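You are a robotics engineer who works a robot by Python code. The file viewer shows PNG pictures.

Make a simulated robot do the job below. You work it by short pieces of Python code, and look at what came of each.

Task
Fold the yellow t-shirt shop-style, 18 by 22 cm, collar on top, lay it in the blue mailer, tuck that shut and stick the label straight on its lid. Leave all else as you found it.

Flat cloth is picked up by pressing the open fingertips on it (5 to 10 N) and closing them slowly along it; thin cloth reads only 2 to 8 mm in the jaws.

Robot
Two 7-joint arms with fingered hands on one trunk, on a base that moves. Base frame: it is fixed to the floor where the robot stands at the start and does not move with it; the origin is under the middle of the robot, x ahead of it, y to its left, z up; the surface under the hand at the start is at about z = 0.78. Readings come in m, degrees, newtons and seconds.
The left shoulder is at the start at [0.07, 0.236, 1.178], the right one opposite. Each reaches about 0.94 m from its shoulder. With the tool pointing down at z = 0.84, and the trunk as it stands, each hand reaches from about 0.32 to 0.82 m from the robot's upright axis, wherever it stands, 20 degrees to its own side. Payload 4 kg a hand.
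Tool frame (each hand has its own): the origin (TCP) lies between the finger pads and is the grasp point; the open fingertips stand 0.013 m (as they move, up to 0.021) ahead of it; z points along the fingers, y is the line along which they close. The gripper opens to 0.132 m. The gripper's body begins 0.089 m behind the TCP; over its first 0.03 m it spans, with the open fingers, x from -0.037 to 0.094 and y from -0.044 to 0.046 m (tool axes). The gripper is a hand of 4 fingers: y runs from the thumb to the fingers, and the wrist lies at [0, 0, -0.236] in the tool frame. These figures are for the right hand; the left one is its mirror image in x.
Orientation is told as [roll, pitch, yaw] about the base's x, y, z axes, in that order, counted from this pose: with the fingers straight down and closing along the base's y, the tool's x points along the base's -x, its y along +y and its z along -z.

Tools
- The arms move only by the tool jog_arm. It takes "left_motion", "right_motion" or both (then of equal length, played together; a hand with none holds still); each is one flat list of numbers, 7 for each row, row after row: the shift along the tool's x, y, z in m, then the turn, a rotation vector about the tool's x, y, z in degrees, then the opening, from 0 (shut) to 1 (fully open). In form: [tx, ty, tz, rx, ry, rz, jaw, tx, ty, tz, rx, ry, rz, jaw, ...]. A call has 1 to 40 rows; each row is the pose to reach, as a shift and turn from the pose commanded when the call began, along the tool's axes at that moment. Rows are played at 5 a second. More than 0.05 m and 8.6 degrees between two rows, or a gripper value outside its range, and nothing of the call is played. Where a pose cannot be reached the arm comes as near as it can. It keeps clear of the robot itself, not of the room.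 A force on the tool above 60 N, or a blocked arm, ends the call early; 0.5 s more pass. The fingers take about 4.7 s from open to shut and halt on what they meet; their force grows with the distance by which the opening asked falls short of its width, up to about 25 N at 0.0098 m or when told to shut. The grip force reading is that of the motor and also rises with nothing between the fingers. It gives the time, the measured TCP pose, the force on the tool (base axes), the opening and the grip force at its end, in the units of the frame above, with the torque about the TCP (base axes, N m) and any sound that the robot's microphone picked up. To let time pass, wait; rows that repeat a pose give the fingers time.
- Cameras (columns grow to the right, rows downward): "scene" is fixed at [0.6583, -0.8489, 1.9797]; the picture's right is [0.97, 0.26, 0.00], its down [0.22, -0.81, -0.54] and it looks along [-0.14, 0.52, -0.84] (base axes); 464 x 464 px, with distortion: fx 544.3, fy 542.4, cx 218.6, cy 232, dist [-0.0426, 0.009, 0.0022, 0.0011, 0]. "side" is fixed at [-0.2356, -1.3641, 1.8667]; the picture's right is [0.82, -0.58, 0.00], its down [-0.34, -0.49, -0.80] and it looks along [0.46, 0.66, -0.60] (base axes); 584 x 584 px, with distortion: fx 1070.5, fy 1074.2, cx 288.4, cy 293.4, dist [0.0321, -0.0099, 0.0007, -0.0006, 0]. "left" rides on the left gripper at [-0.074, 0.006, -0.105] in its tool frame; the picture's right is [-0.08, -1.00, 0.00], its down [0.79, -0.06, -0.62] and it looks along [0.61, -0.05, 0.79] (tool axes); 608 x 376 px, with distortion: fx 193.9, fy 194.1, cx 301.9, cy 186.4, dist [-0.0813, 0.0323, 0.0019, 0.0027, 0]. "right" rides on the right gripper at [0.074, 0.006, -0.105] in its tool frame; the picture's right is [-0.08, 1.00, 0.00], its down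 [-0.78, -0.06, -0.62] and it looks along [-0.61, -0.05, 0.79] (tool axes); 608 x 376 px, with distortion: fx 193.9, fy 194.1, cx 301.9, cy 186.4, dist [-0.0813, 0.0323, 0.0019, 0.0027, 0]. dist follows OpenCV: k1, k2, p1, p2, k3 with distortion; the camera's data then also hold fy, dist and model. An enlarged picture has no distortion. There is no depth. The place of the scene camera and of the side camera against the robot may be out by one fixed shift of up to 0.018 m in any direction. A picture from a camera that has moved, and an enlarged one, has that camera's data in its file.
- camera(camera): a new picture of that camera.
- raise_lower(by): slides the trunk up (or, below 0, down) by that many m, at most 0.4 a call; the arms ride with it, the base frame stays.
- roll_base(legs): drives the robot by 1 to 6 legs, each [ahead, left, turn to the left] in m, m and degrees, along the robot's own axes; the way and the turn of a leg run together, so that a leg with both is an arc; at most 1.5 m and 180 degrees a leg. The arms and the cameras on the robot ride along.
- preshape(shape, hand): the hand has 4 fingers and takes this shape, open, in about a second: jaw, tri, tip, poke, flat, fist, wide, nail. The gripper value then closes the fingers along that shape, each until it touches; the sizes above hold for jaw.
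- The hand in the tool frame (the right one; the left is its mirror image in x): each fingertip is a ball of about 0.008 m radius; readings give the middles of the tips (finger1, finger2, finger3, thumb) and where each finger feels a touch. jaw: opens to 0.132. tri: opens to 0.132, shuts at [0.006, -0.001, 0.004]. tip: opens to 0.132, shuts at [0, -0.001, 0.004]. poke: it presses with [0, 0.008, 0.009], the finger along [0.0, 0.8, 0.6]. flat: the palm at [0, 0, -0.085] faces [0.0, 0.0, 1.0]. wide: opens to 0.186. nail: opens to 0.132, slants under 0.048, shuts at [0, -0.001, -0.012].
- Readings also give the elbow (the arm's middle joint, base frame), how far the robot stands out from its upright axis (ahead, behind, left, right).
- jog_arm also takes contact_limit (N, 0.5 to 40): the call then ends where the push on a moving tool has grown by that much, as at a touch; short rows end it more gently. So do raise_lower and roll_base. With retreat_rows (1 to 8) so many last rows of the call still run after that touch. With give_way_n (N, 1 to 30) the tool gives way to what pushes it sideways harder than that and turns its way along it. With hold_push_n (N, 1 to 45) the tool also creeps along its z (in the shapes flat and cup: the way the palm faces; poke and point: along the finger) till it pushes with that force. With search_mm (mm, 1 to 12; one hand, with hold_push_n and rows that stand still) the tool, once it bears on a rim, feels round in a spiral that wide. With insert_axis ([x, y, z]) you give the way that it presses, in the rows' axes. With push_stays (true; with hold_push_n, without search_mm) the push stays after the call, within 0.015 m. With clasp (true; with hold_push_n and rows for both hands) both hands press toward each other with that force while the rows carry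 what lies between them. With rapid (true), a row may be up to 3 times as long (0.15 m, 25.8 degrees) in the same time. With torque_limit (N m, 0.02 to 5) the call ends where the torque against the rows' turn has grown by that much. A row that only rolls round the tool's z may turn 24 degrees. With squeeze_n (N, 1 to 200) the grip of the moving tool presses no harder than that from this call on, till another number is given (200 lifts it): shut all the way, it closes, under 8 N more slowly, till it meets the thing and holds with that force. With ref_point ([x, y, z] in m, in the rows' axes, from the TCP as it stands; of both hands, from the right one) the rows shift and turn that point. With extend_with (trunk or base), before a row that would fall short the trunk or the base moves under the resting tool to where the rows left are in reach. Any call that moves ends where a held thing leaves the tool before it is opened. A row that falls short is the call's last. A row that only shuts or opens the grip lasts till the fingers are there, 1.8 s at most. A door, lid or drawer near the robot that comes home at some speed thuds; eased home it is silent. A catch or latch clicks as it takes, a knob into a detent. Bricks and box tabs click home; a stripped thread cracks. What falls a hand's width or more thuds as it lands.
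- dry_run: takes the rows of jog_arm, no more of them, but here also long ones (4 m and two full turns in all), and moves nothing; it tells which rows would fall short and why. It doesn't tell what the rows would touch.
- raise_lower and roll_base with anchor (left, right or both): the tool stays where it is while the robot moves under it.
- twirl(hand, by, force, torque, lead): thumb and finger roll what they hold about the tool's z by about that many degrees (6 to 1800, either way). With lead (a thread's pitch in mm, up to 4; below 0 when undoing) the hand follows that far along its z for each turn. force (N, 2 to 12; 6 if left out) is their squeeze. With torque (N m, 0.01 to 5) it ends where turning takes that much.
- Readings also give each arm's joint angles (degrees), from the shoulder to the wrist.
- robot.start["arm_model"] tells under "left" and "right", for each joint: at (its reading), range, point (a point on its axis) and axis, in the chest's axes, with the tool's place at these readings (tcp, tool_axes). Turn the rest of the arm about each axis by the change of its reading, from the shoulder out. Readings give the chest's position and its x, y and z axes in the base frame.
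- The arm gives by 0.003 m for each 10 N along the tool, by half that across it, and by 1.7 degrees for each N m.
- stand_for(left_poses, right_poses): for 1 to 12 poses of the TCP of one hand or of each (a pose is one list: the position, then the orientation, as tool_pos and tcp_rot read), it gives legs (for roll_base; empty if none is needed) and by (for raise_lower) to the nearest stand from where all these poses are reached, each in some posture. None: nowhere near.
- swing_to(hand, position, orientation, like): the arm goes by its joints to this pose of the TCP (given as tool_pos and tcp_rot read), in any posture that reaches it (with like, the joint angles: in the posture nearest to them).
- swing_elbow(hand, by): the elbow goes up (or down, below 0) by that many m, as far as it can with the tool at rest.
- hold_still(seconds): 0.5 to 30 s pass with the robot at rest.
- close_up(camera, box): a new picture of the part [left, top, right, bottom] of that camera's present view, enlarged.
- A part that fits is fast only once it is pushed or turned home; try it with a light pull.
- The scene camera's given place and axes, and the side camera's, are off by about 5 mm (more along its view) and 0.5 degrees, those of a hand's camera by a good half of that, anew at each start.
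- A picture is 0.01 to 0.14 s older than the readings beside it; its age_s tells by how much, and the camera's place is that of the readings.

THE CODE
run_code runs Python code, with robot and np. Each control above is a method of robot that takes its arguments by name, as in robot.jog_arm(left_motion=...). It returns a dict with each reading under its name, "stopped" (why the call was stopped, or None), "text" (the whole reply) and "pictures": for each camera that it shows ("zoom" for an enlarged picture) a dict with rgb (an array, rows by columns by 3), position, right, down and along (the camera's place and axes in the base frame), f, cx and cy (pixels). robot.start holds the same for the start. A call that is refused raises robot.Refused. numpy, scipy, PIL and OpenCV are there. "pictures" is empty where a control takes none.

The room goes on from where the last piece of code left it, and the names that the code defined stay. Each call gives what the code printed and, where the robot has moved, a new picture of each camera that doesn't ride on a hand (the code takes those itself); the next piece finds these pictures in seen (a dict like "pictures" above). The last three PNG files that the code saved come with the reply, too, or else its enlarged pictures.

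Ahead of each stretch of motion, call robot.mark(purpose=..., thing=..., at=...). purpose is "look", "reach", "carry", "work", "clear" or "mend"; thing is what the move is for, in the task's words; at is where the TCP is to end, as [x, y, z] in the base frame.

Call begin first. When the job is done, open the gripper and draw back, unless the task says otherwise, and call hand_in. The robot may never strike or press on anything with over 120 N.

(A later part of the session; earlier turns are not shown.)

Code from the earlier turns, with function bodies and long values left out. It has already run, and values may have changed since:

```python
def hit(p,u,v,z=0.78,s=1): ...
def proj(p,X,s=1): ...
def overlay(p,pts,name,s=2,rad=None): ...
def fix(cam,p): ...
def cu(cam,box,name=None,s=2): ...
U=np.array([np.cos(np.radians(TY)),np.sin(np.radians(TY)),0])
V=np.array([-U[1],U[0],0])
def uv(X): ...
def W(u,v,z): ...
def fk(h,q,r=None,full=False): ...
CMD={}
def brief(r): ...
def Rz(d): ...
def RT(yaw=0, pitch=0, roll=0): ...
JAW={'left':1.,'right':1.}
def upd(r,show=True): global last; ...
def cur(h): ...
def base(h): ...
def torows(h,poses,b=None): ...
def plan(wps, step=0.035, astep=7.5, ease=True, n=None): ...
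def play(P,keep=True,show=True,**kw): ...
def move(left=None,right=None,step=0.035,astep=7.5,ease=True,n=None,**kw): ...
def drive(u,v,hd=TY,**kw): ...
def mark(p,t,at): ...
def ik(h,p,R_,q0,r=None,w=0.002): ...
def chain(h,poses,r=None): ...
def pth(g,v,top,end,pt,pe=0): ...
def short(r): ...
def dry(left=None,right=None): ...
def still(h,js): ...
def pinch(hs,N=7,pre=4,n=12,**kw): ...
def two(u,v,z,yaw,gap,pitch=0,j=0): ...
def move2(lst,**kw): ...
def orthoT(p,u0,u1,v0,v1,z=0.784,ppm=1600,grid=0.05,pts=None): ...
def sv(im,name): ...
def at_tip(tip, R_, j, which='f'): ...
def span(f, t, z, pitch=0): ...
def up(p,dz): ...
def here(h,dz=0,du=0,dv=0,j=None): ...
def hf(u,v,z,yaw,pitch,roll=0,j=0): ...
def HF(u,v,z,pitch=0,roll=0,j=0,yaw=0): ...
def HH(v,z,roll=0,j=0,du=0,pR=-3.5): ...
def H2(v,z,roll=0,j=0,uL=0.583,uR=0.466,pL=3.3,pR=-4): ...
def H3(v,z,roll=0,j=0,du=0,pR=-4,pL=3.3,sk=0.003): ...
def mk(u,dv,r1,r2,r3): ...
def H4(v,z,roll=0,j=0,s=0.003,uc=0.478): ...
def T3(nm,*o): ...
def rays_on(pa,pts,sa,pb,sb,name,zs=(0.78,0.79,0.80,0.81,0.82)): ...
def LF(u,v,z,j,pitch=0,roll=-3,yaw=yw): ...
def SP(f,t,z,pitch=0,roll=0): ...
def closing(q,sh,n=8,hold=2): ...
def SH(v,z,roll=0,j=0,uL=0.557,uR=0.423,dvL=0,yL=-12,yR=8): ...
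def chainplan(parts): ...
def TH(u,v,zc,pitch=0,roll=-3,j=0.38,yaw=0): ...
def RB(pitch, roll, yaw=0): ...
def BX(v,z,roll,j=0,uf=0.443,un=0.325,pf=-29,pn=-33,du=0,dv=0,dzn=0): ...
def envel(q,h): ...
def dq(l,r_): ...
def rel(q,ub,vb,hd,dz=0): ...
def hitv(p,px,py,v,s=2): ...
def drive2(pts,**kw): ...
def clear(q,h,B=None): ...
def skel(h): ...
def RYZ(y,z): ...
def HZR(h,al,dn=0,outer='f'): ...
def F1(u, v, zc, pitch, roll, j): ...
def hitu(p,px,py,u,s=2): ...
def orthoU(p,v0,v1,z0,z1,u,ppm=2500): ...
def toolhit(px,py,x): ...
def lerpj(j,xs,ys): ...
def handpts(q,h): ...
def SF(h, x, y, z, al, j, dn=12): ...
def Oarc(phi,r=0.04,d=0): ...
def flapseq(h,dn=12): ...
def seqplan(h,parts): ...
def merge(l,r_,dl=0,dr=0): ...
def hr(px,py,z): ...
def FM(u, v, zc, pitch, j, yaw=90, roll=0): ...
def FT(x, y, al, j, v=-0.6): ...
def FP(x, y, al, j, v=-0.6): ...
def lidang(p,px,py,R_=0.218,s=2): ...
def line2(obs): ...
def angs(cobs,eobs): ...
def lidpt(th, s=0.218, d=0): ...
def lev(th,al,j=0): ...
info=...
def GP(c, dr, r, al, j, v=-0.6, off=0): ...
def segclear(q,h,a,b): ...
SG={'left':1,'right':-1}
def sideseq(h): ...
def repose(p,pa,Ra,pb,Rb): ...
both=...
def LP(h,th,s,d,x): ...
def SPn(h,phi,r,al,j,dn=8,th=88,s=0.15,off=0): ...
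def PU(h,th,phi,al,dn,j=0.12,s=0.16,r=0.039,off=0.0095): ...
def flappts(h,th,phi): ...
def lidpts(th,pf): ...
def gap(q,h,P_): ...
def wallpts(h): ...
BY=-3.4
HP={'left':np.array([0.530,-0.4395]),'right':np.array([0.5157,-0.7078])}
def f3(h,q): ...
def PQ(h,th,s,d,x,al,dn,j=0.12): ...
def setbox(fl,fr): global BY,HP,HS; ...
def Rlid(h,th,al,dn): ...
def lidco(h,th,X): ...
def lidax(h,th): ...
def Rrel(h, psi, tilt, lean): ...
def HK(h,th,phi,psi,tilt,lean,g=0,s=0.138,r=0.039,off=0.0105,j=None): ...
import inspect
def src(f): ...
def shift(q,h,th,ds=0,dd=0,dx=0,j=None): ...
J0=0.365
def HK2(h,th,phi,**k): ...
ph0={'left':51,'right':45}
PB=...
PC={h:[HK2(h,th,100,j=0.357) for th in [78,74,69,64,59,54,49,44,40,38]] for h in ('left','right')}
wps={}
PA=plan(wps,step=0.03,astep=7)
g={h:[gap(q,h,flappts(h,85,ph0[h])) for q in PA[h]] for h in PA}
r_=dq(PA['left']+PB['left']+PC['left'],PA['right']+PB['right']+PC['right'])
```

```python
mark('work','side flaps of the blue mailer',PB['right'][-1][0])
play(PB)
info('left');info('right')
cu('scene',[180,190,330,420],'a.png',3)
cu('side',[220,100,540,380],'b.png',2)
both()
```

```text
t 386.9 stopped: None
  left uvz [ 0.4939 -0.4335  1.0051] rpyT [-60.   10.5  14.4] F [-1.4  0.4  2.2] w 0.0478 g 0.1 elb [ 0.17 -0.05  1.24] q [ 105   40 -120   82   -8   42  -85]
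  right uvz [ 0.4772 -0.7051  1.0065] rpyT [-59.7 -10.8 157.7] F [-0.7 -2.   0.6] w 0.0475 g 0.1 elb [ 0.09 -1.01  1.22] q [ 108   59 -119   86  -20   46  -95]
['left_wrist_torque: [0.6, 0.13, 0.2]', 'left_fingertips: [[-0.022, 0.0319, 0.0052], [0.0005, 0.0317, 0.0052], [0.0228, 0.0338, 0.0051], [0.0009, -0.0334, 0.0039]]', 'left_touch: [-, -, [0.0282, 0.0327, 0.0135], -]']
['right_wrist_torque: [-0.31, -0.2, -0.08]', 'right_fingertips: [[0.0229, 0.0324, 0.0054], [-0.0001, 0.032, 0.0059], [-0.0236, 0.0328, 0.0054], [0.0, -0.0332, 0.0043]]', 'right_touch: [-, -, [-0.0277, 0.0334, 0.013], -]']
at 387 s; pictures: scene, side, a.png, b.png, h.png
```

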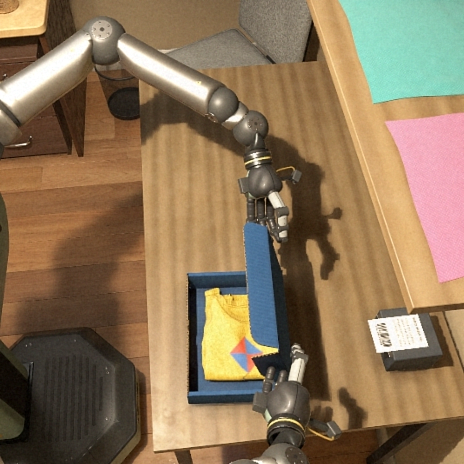

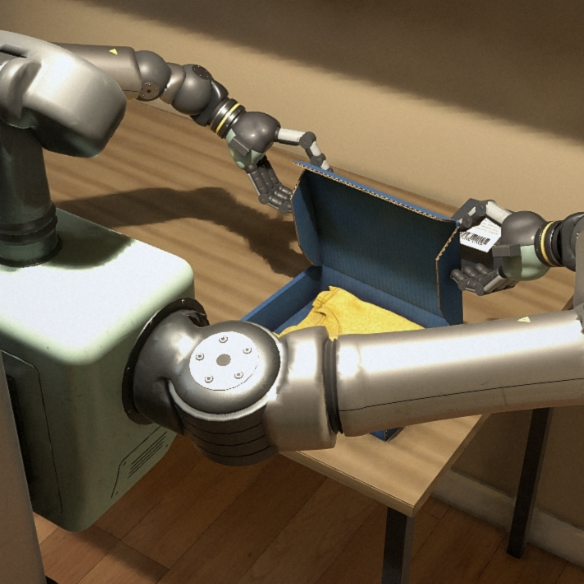

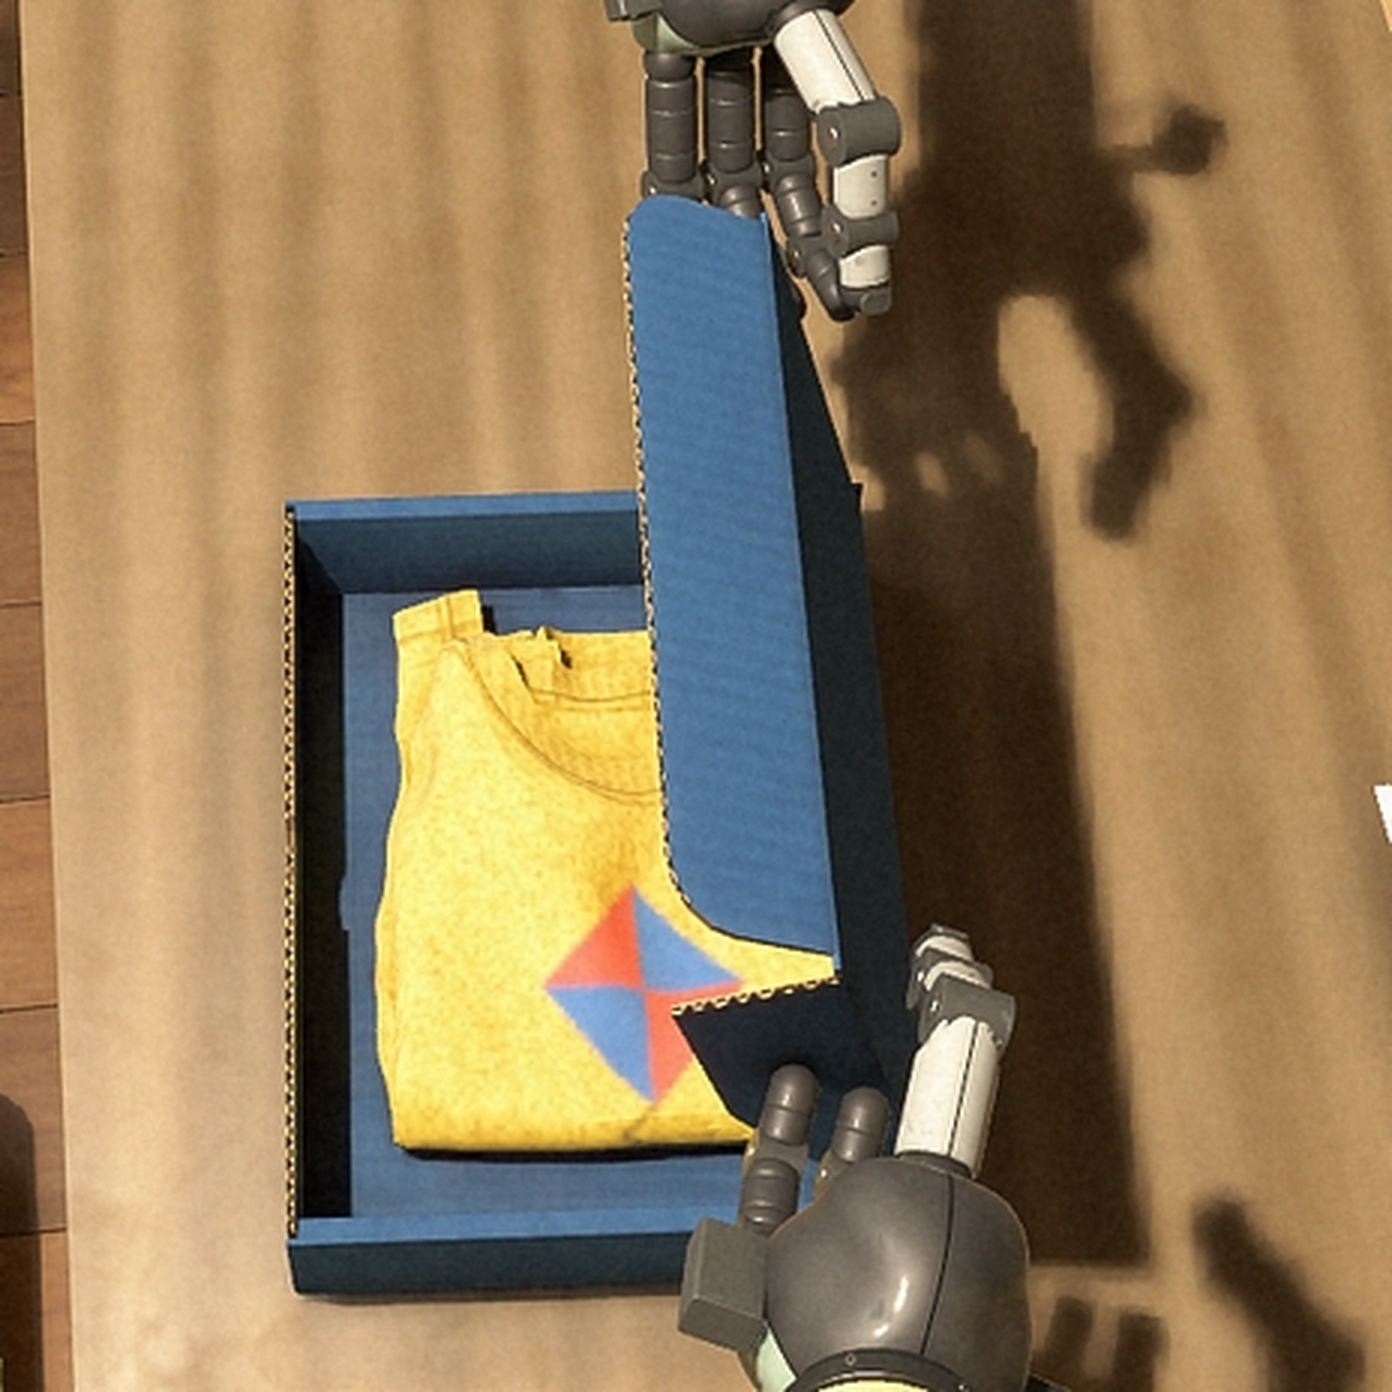

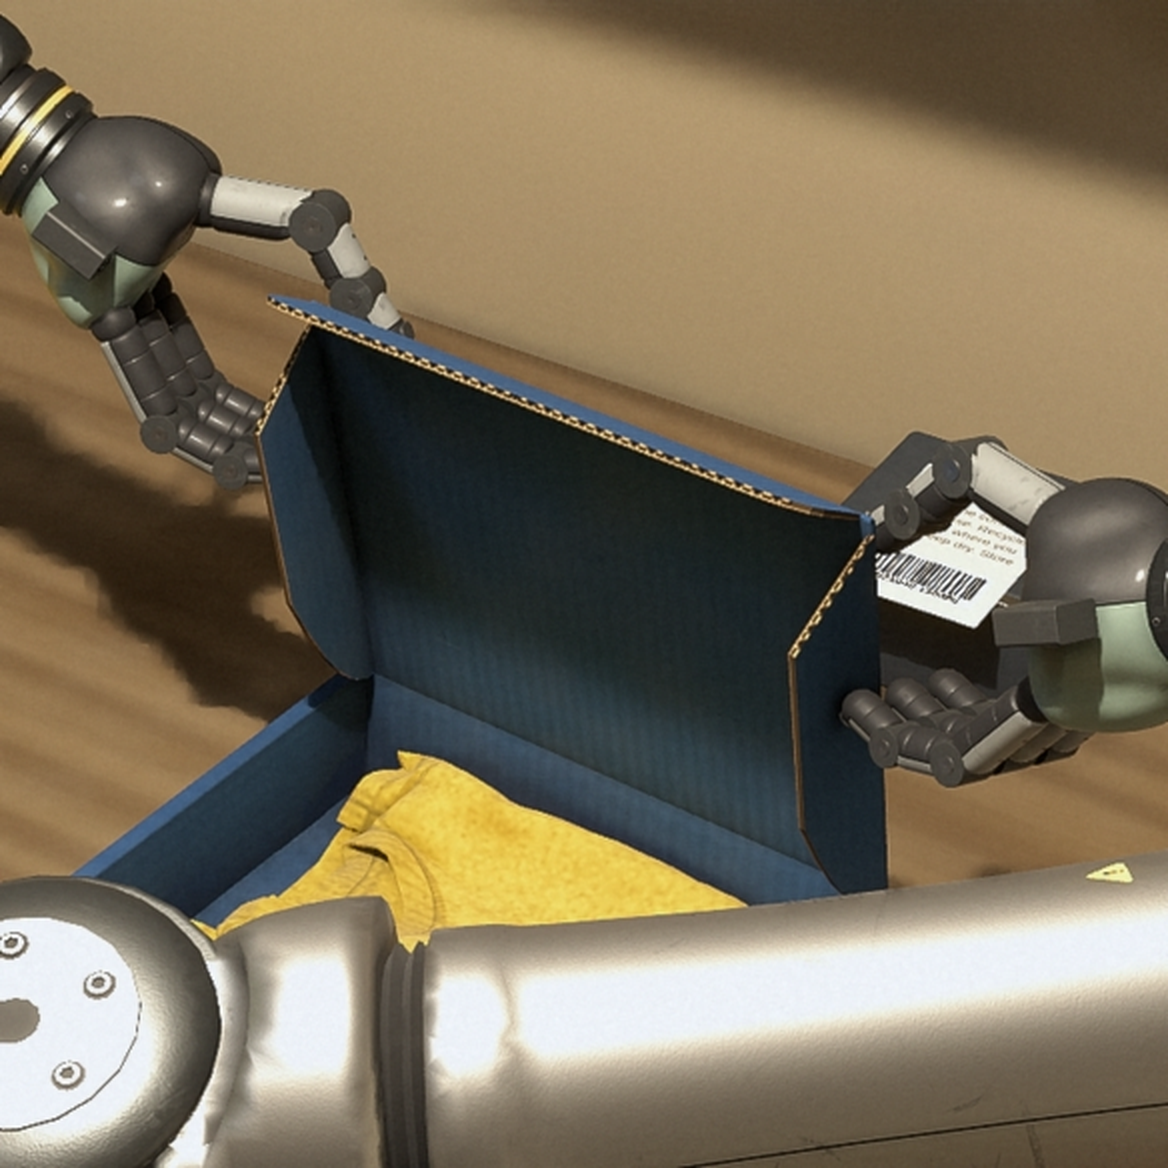

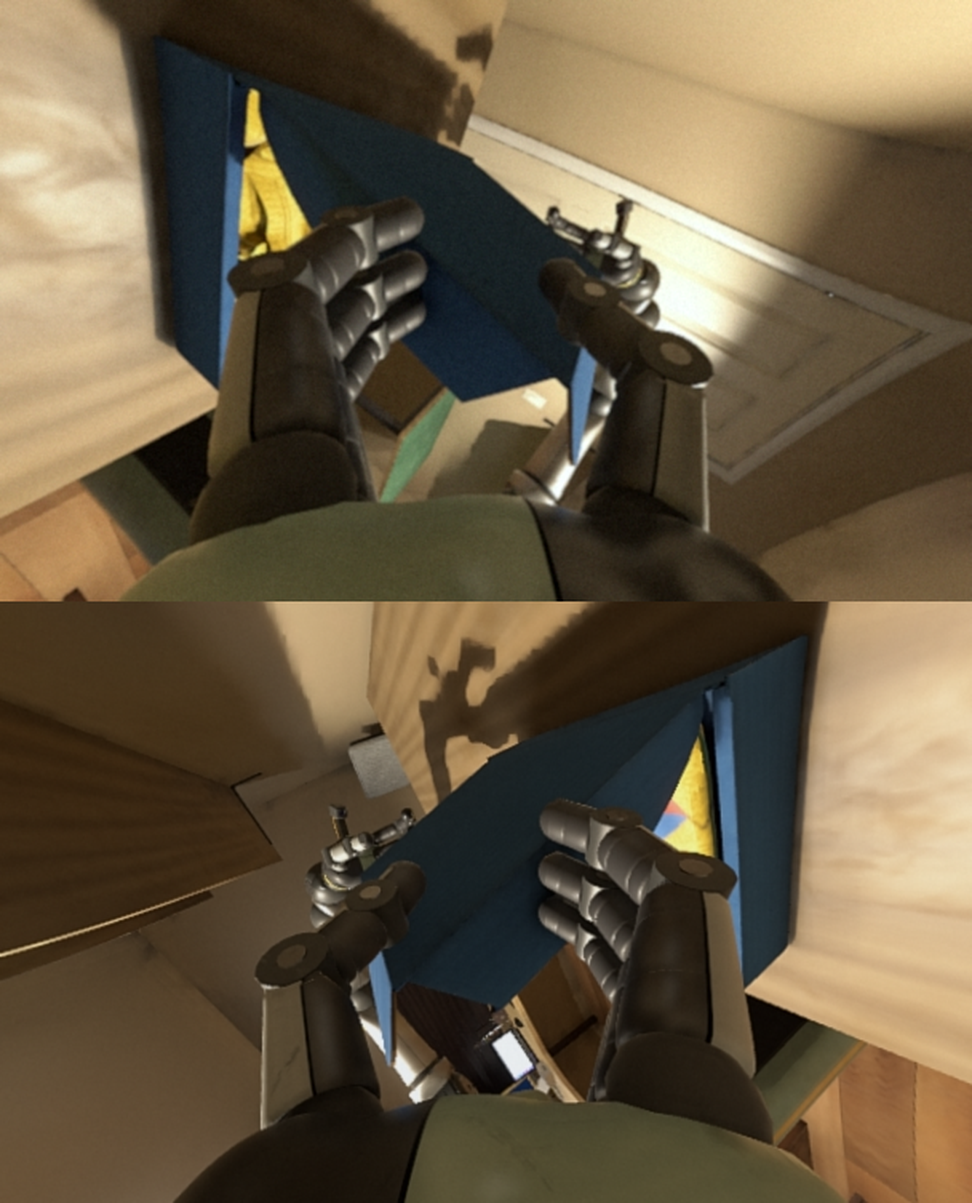

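```python
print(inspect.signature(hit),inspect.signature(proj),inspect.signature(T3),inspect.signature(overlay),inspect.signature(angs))
p1=cu('scene',[180,190,330,420],'a.png',3)
print(type(p1), p1.keys() if hasattr(p1,'keys') else None)
fl=uv(hit(p1,287,503,0.849,3)); fr=uv(hit(p1,290,1243,0.849,3)); print(fl,fr)
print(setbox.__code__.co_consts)
```

```text
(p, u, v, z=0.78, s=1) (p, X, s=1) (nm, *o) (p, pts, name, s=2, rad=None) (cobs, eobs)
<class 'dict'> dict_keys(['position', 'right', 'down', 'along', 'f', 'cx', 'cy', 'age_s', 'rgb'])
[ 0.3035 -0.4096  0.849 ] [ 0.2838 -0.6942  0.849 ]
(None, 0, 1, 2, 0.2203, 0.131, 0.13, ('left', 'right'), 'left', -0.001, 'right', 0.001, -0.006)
at 387 s; pictures: a.png
```

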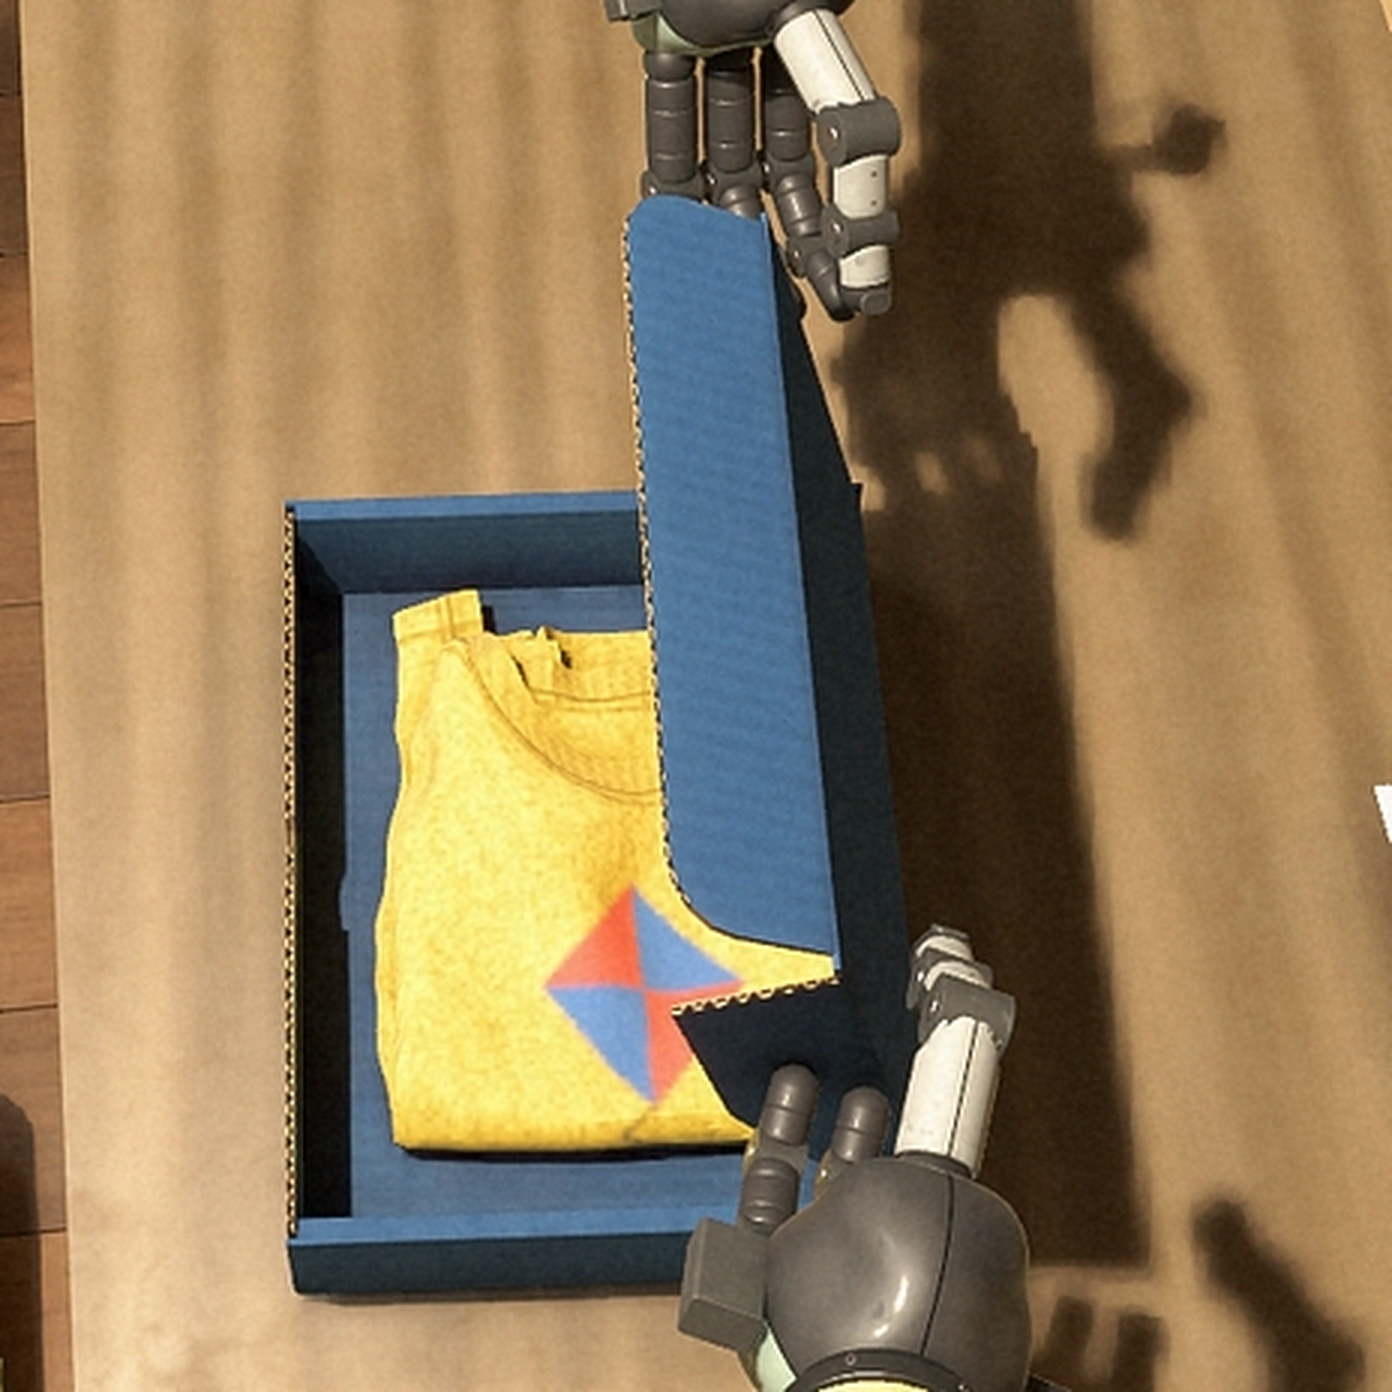

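```python
from scipy.optimize import least_squares
setbox(fl,fr); print(BY,HS,HP)
def LS(h,th,s,d,x):
    o=HS[h]-HP[h]
    return LP(h,th,s,d,x)+o[0]*U+o[1]*V
p2=cu('side',[220,100,540,380],None,2)
def fitlid(obs):
    # obs: list of (pic,scale,kind,h,px,py)
    def pt(kind,h,x):
        th,pl_,pr_,pf=x[:4]; ph=np.radians(pl_ if h=='left' else pr_)
        if kind=='c': return LS(h,th,0.218,0,0)
        if kind=='f': return LS(h,th,0.193,0.053*np.sin(ph),0.053*np.cos(ph))
        if kind=='g': return LS(h,th,0.095,0.053*np.sin(ph),0.053*np.cos(ph))
    def res(x):
        out=[]
        for p,s,k,h,px,py in obs:
            out+=list((np.array(proj(p,pt(k,h,x),s)).ravel()[:2]-[px,py])/s)
        out+=[0.001*(x[1]-90),0.001*(x[2]-90),0.001*(x[3]-48)]
        return out
    r=least_squares(res,[75,90,90,48]); return r.x,np.round(r.fun,1)
print(fitlid([(p1,3,'c','left',767,216),(p1,3,'c','right',837,972),(p1,3,'f','right',673,1012)]))
print(fitlid([(p2,2,'c','right',872,520),(p2,2,'f','right',792,655),(p2,2,'g','right',803,833),(p2,2,'f','left',259,432),(p2,2,'g','left',290,606)]))
for h in ('left','right'):
    q=(*cur(h),JAW[h])
    for th in (75,77):
        print(h,th,'f3',lidco(h,th,f3(h,q)),'thumb',lidco(h,th,q[0]+q[1]@np.array([0,-0.0333,0.004])))
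```

```text
-3.951046000770378 {'left': array([ 0.5224, -0.4364]), 'right': array([ 0.5045, -0.6968])}
-3.951046000770378 {'left': array([ 0.5224, -0.4364]), 'right': array([ 0.5045, -0.6968])} {'left': array([ 0.5224, -0.4374]), 'right': array([ 0.5055, -0.7028])}
(array([76.316 , 90.    , 92.1208, 48.    ]), array([-0.9, -0.9,  0.4, -0.8,  0.3, -0. ,  0. ,  0. ,  0. ]))
(array([75.4779, 99.1268, 91.5181, 48.    ]), array([-1.8,  0.6,  0.5,  0.8,  0.4, -2.9, -0.4,  0.8,  0.8, -2.2,  0. ,  0. ,  0. ]))
left 75 f3 [0.1394 0.0239 0.0042] thumb [ 0.1789 -0.0295 -0.0156]
left 77 f3 [0.1385 0.0288 0.0042] thumb [ 0.1799 -0.0232 -0.0156]
right 75 f3 [0.1408 0.0229 0.0067] thumb [ 0.1799 -0.0307 -0.0133]
right 77 f3 [0.14   0.0278 0.0067] thumb [ 0.1809 -0.0244 -0.0133]
at 387 s; pictures: 810_zoom.png
```

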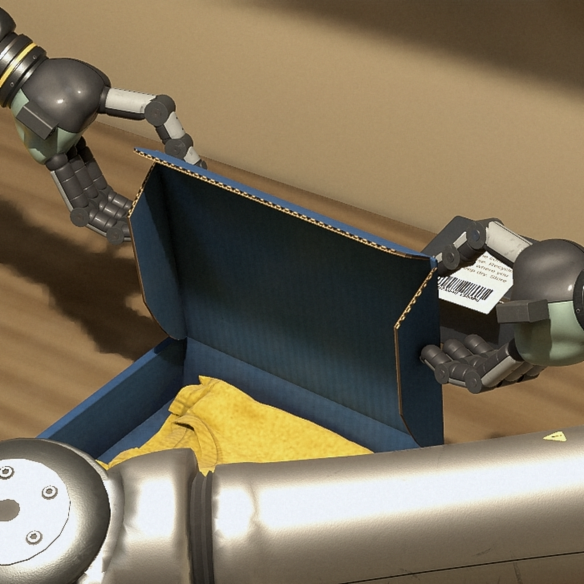

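```python
PC={h:[HK2(h,th,ph,j=0.355) for th,ph in [(77,101),(74,102),(70,103),(66,103),(62,103),(58,103),(55,103)]] for h in ('left','right')}
print(dq(PC['left'],PC['right']))
mark('work','lid of the blue mailer',PC['right'][-1][0])
play(PC)
info('left');info('right')
p1=cu('scene',[170,220,320,430],'a.png',3)
p2=cu('side',[220,130,520,400],'b.png',2)
both()
```

```text
ok
t 388.7 stopped: None
  left uvz [ 0.4267 -0.4293  0.9768] rpyT [-67.8 -12.9  14.8] F [-1.6 -0.5  3. ] w 0.047 g 0.2 elb [0.12 0.01 1.21] q [ 103   53 -124  106    2   18 -110]
  right uvz [ 0.4104 -0.6949  0.9783] rpyT [-67.7  13.2 157.6] F [-1.2 -0.7  2.5] w 0.0467 g 0.0 elb [ 0.01 -1.05  1.19] q [ 104   75 -122  110   -7   25 -118]
['left_wrist_torque: [0.53, 0.28, 0.34]', 'left_fingertips: [[-0.0233, 0.0308, 0.0044], [0.0005, 0.0317, 0.0052], [0.023, 0.0314, 0.0057], [0.0001, -0.0342, 0.0043]]', 'left_touch: [-, -, [0.0283, 0.0321, 0.014], [0.0089, -0.0359, -0.0178]]']
['right_wrist_torque: [-0.36, 0.0, -0.17]', 'right_fingertips: [[0.0232, 0.031, 0.0063], [0.0002, 0.0315, 0.006], [-0.0232, 0.0309, 0.005], [0.0, -0.0342, 0.0042]]', 'right_touch: [-, -, [-0.0277, 0.0326, 0.0138], [-0.0086, -0.0371, -0.0174]]']
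at 389 s; pictures: scene, side, a.png, b.png, h.png
```

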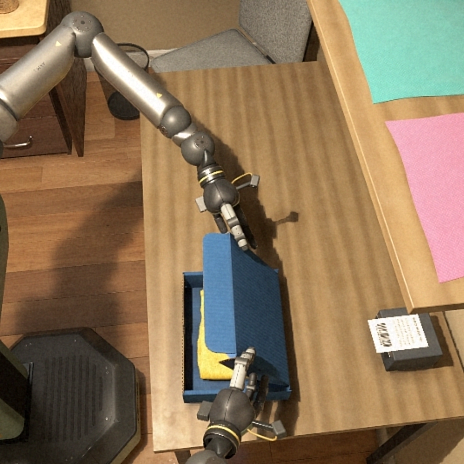

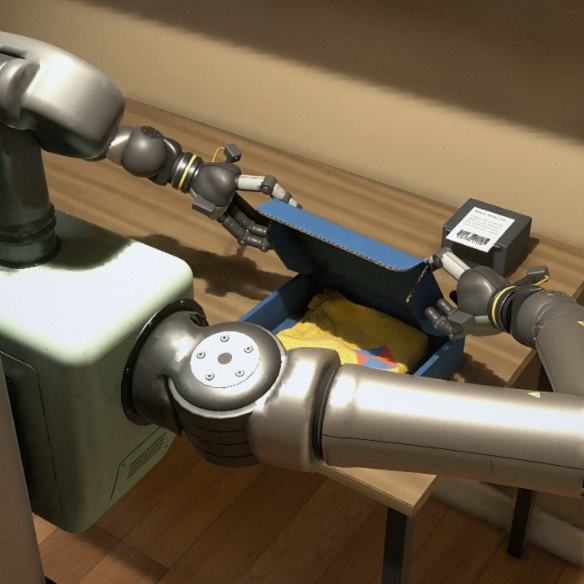

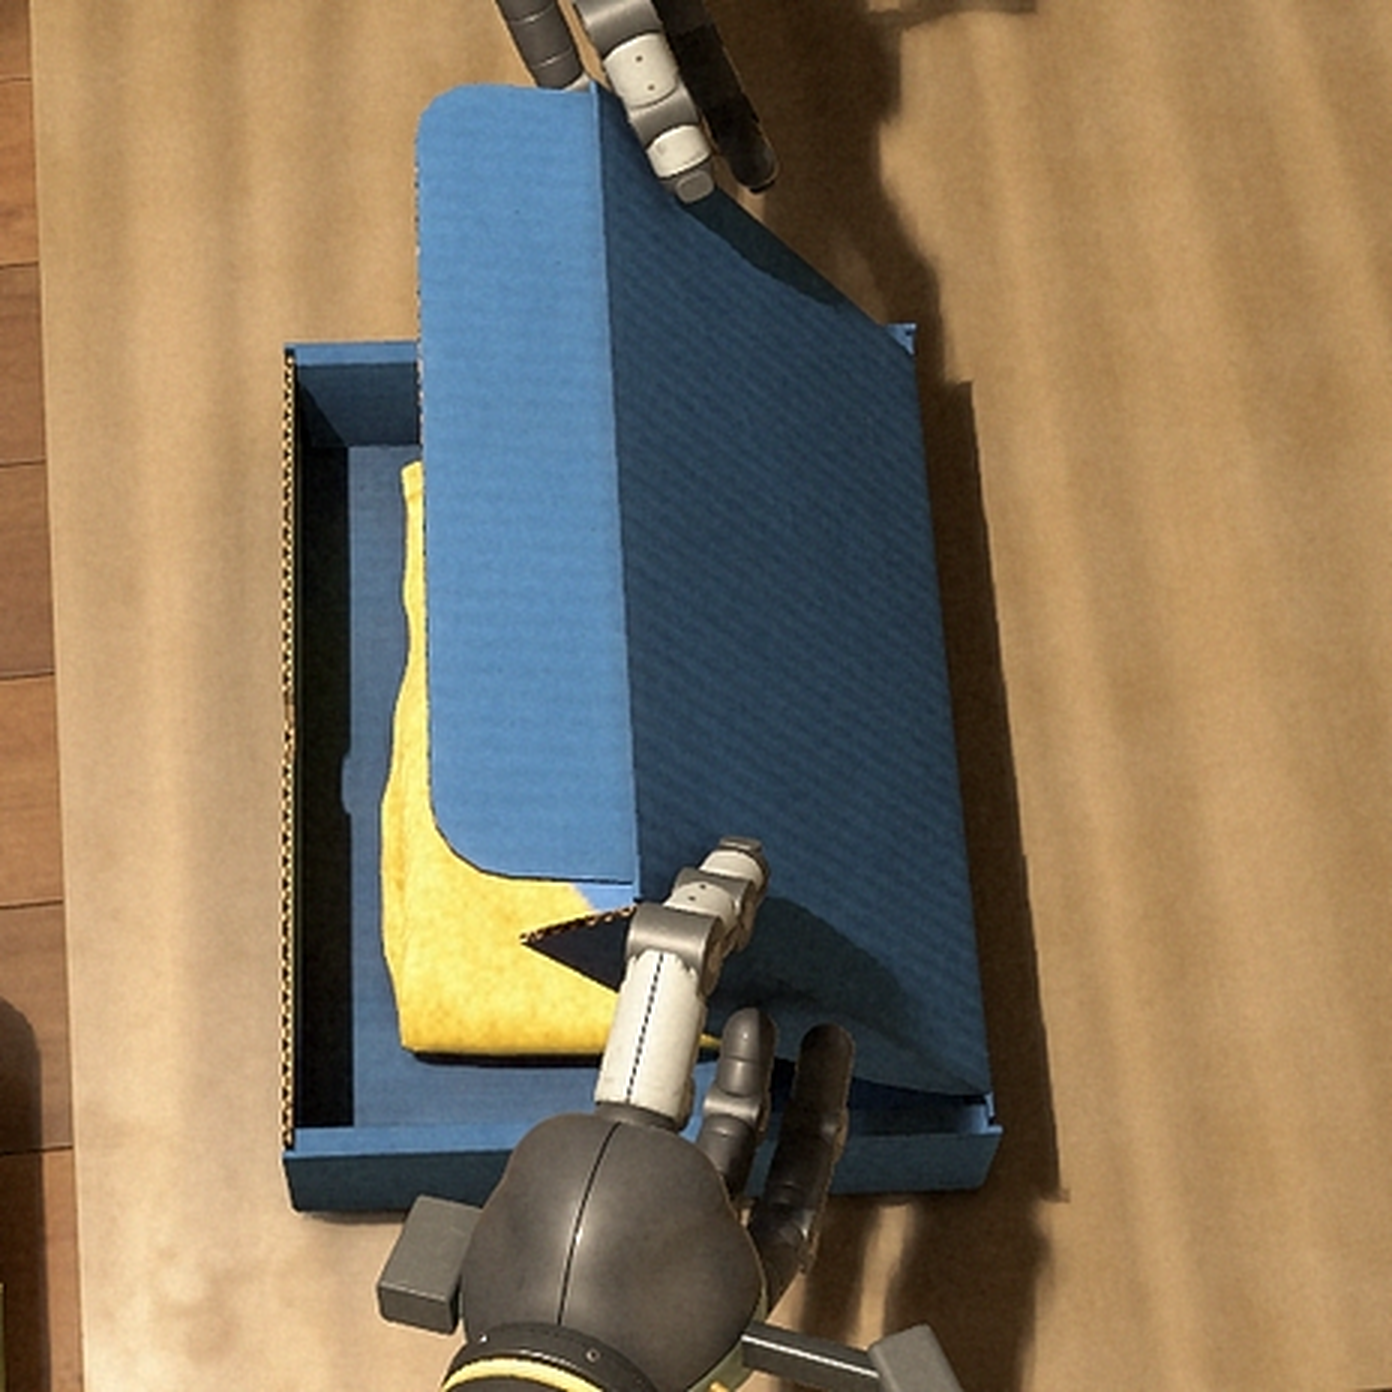

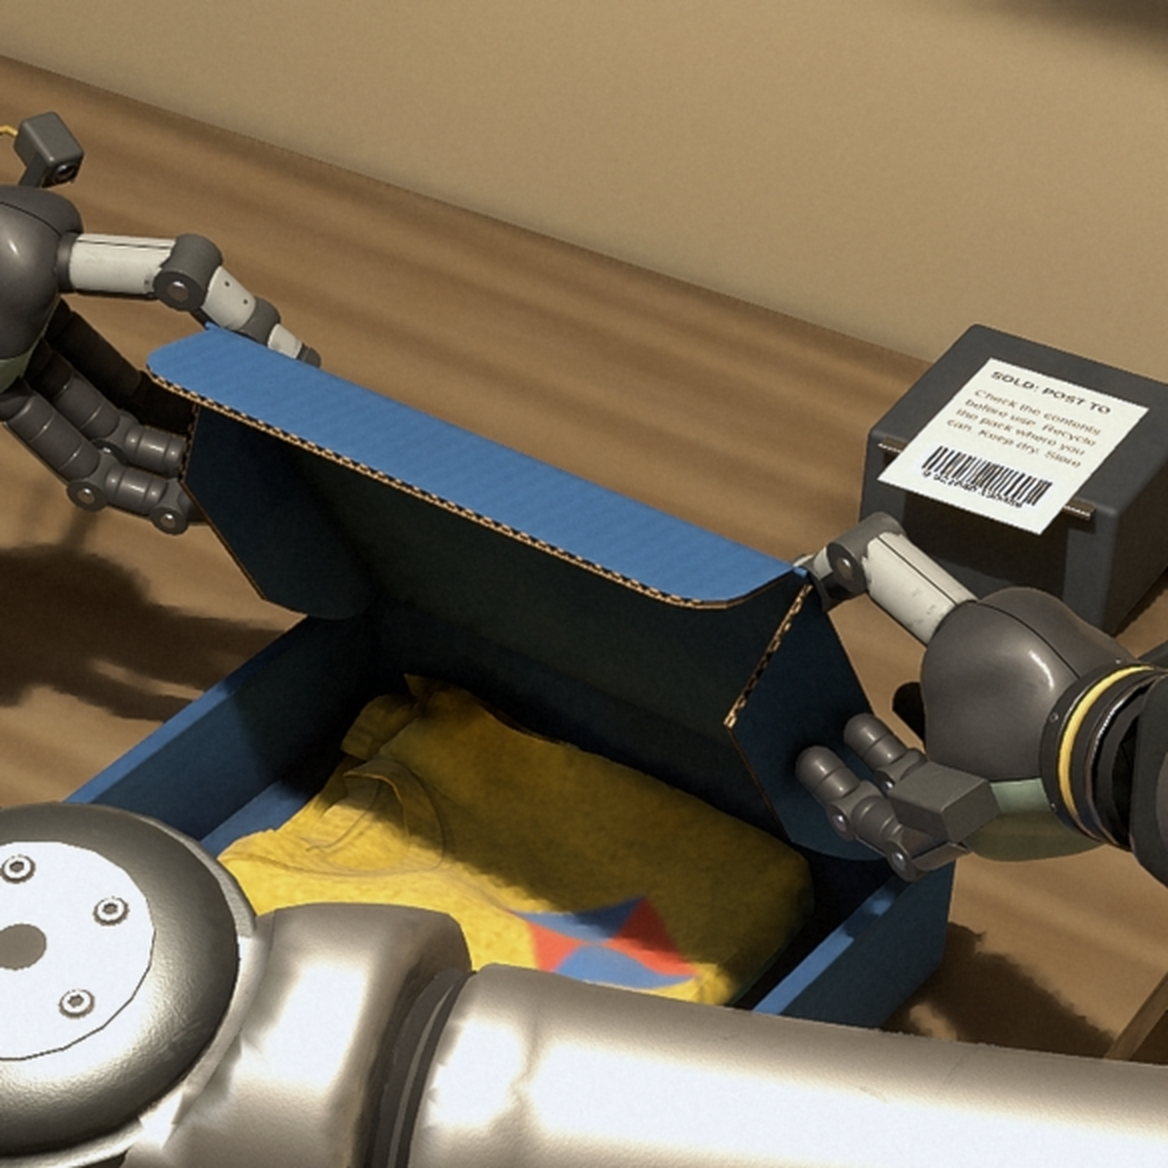

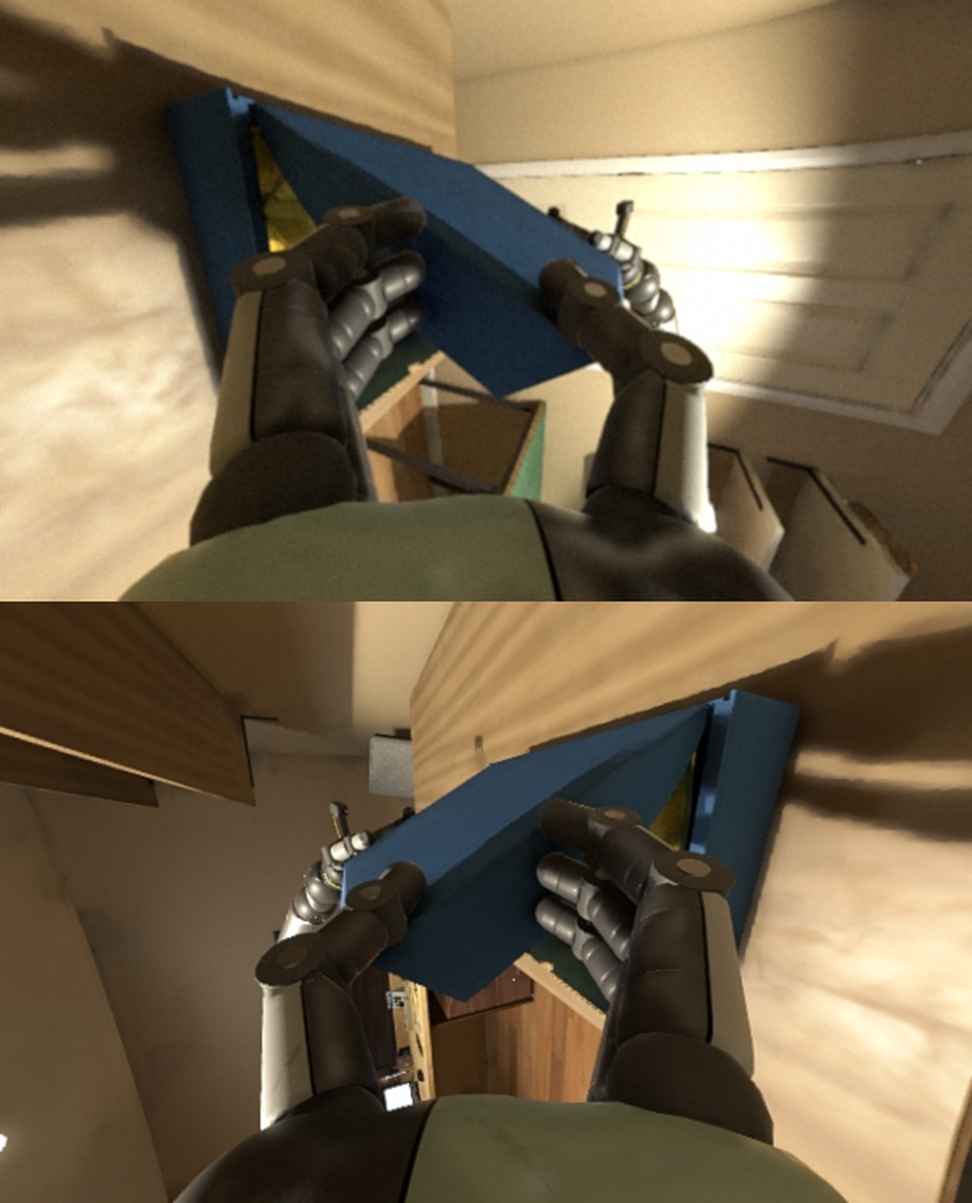

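```python
fl=uv(hit(p1,286,344,0.849,3)); fr=uv(hit(p1,283,1153,0.849,3)); print(fl,fr)
print('back corners',uv(hit(p1,916,324,0.849,3)),uv(hit(p1,1002,1127,0.849,3)))
setbox(fl,fr); print(BY,HS,HP)
print(fitlid([(p1,3,'c','left',595,82),(p1,3,'c','right',638,898),(p1,3,'f','right',521,940)]))
print(fitlid([(p2,2,'c','right',808,572),(p2,2,'c','left',208,327),(p2,2,'f','right',727,725),(p2,2,'g','right',787,842),(p2,2,'f','left',182,480),(p2,2,'g','left',263,598)]))
for h in ('left','right'):
    q=(*cur(h),JAW[h])
    for th in (55,57):
        print(h,th,'f3',lidco(h,th,f3(h,q)),'thumb',lidco(h,th,q[0]+q[1]@np.array([0,-0.0342,0.004])))
```

```text
[ 0.2937 -0.4055  0.849 ] [ 0.2733 -0.6903  0.849 ]
back corners [ 0.5171 -0.4208  0.849 ] [ 0.4976 -0.7056  0.849 ]
-4.101909286740215 {'left': array([ 0.5126, -0.433 ]), 'right': array([ 0.494 , -0.6933])}
-4.101909286740215 {'left': array([ 0.5126, -0.433 ]), 'right': array([ 0.494 , -0.6933])} {'left': array([ 0.5126, -0.434 ]), 'right': array([ 0.495 , -0.6993])}
(array([58.4591, 90.    , 95.8349, 48.    ]), array([ 0.2, -0.9, -0.2, -1. , -0.7, -0. ,  0. ,  0. ,  0. ]))
(array([ 57.602 , 102.9371,  96.4281,  48.    ]), array([-3. ,  1.2, -1. , -1.5,  0.3,  0.2,  0.9, -2.3, -0.7, -0.4,  1. , -1.3,  0. ,  0. ,  0. ]))
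left 55 f3 [0.1332 0.0326 0.0003] thumb [ 0.1771 -0.0177 -0.0194]
left 57 f3 [0.132  0.0372 0.0003] thumb [ 0.1776 -0.0115 -0.0194]
right 55 f3 [0.1335 0.0304 0.0038] thumb [ 0.1776 -0.0194 -0.0163]
right 57 f3 [0.1323 0.0351 0.0038] thumb [ 0.1782 -0.0132 -0.0163]
at 389 s; pictures: none, as the robot has not moved
```

```python
PC={h:[HK2(h,th,ph,j=0.355,s=s_) for th,ph,s_ in [(55.5,103,0.133),(52,103,0.134),(48,103,0.135),(44,103,0.136),(40,102,0.137),(36.5,101,0.138),(34,100,0.138),(32.5,99,0.138)]] for h in ('left','right')}
print([gap(q,'left',wallpts('left')) for q in PC['left']])
print([ (np.round(uv(PC[h][0][0])-uv(CMD[h][0]),4)) for h in PC])
r_=dq(PC['left'],PC['right']); print(r_)
if r_=='ok':
    mark('work','lid of the blue mailer',PC['right'][-1][0])
    play(PC)
    info('left');info('right')
    p1=cu('scene',[150,230,320,430],'a.png',3)
    p2=cu('side',[200,180,520,450],'b.png',2)
    both()
```

```text
[0.074, 0.067, 0.06, 0.052, 0.043, 0.036, 0.031, 0.028]
[array([-0.0059,  0.0034, -0.0033]), array([-0.0065,  0.0034, -0.0033])]
ok
t 390.8 stopped: None
  left uvz [ 0.3775 -0.4203  0.9297] rpyT [-75.9 -34.1  17.8] F [-1.5 -1.6  2.4] w 0.0478 g 0.1 elb [0.08 0.03 1.16] q [  89   60 -125  114   18   11 -142]
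  right uvz [ 0.3592 -0.6911  0.9314] rpyT [-76.1  34.  154. ] F [-0.3  0.4  1. ] w 0.0467 g 0.1 elb [-0.03 -1.06  1.16] q [  88   81 -123  117   14   19 -146]
['left_wrist_torque: [0.4, 0.3, 0.53]', 'left_fingertips: [[-0.0233, 0.0308, 0.0044], [0.0005, 0.0317, 0.0052], [0.0234, 0.0311, 0.0048], [-0.001, -0.0345, 0.0031]]', 'left_touch: [-, -, [0.028, 0.0313, 0.0143], [0.0085, -0.0356, -0.0171]]']
['right_wrist_torque: [-0.38, 0.01, -0.27]', 'right_fingertips: [[0.0232, 0.031, 0.0063], [0.0002, 0.0315, 0.006], [-0.0229, 0.0322, 0.0049], [0.0002, -0.0333, 0.0035]]', 'right_touch: [-, -, [-0.0278, 0.0322, 0.0141], [-0.0085, -0.0367, -0.0153]]']
at 391 s; pictures: scene, side, a.png, b.png, h.png
```

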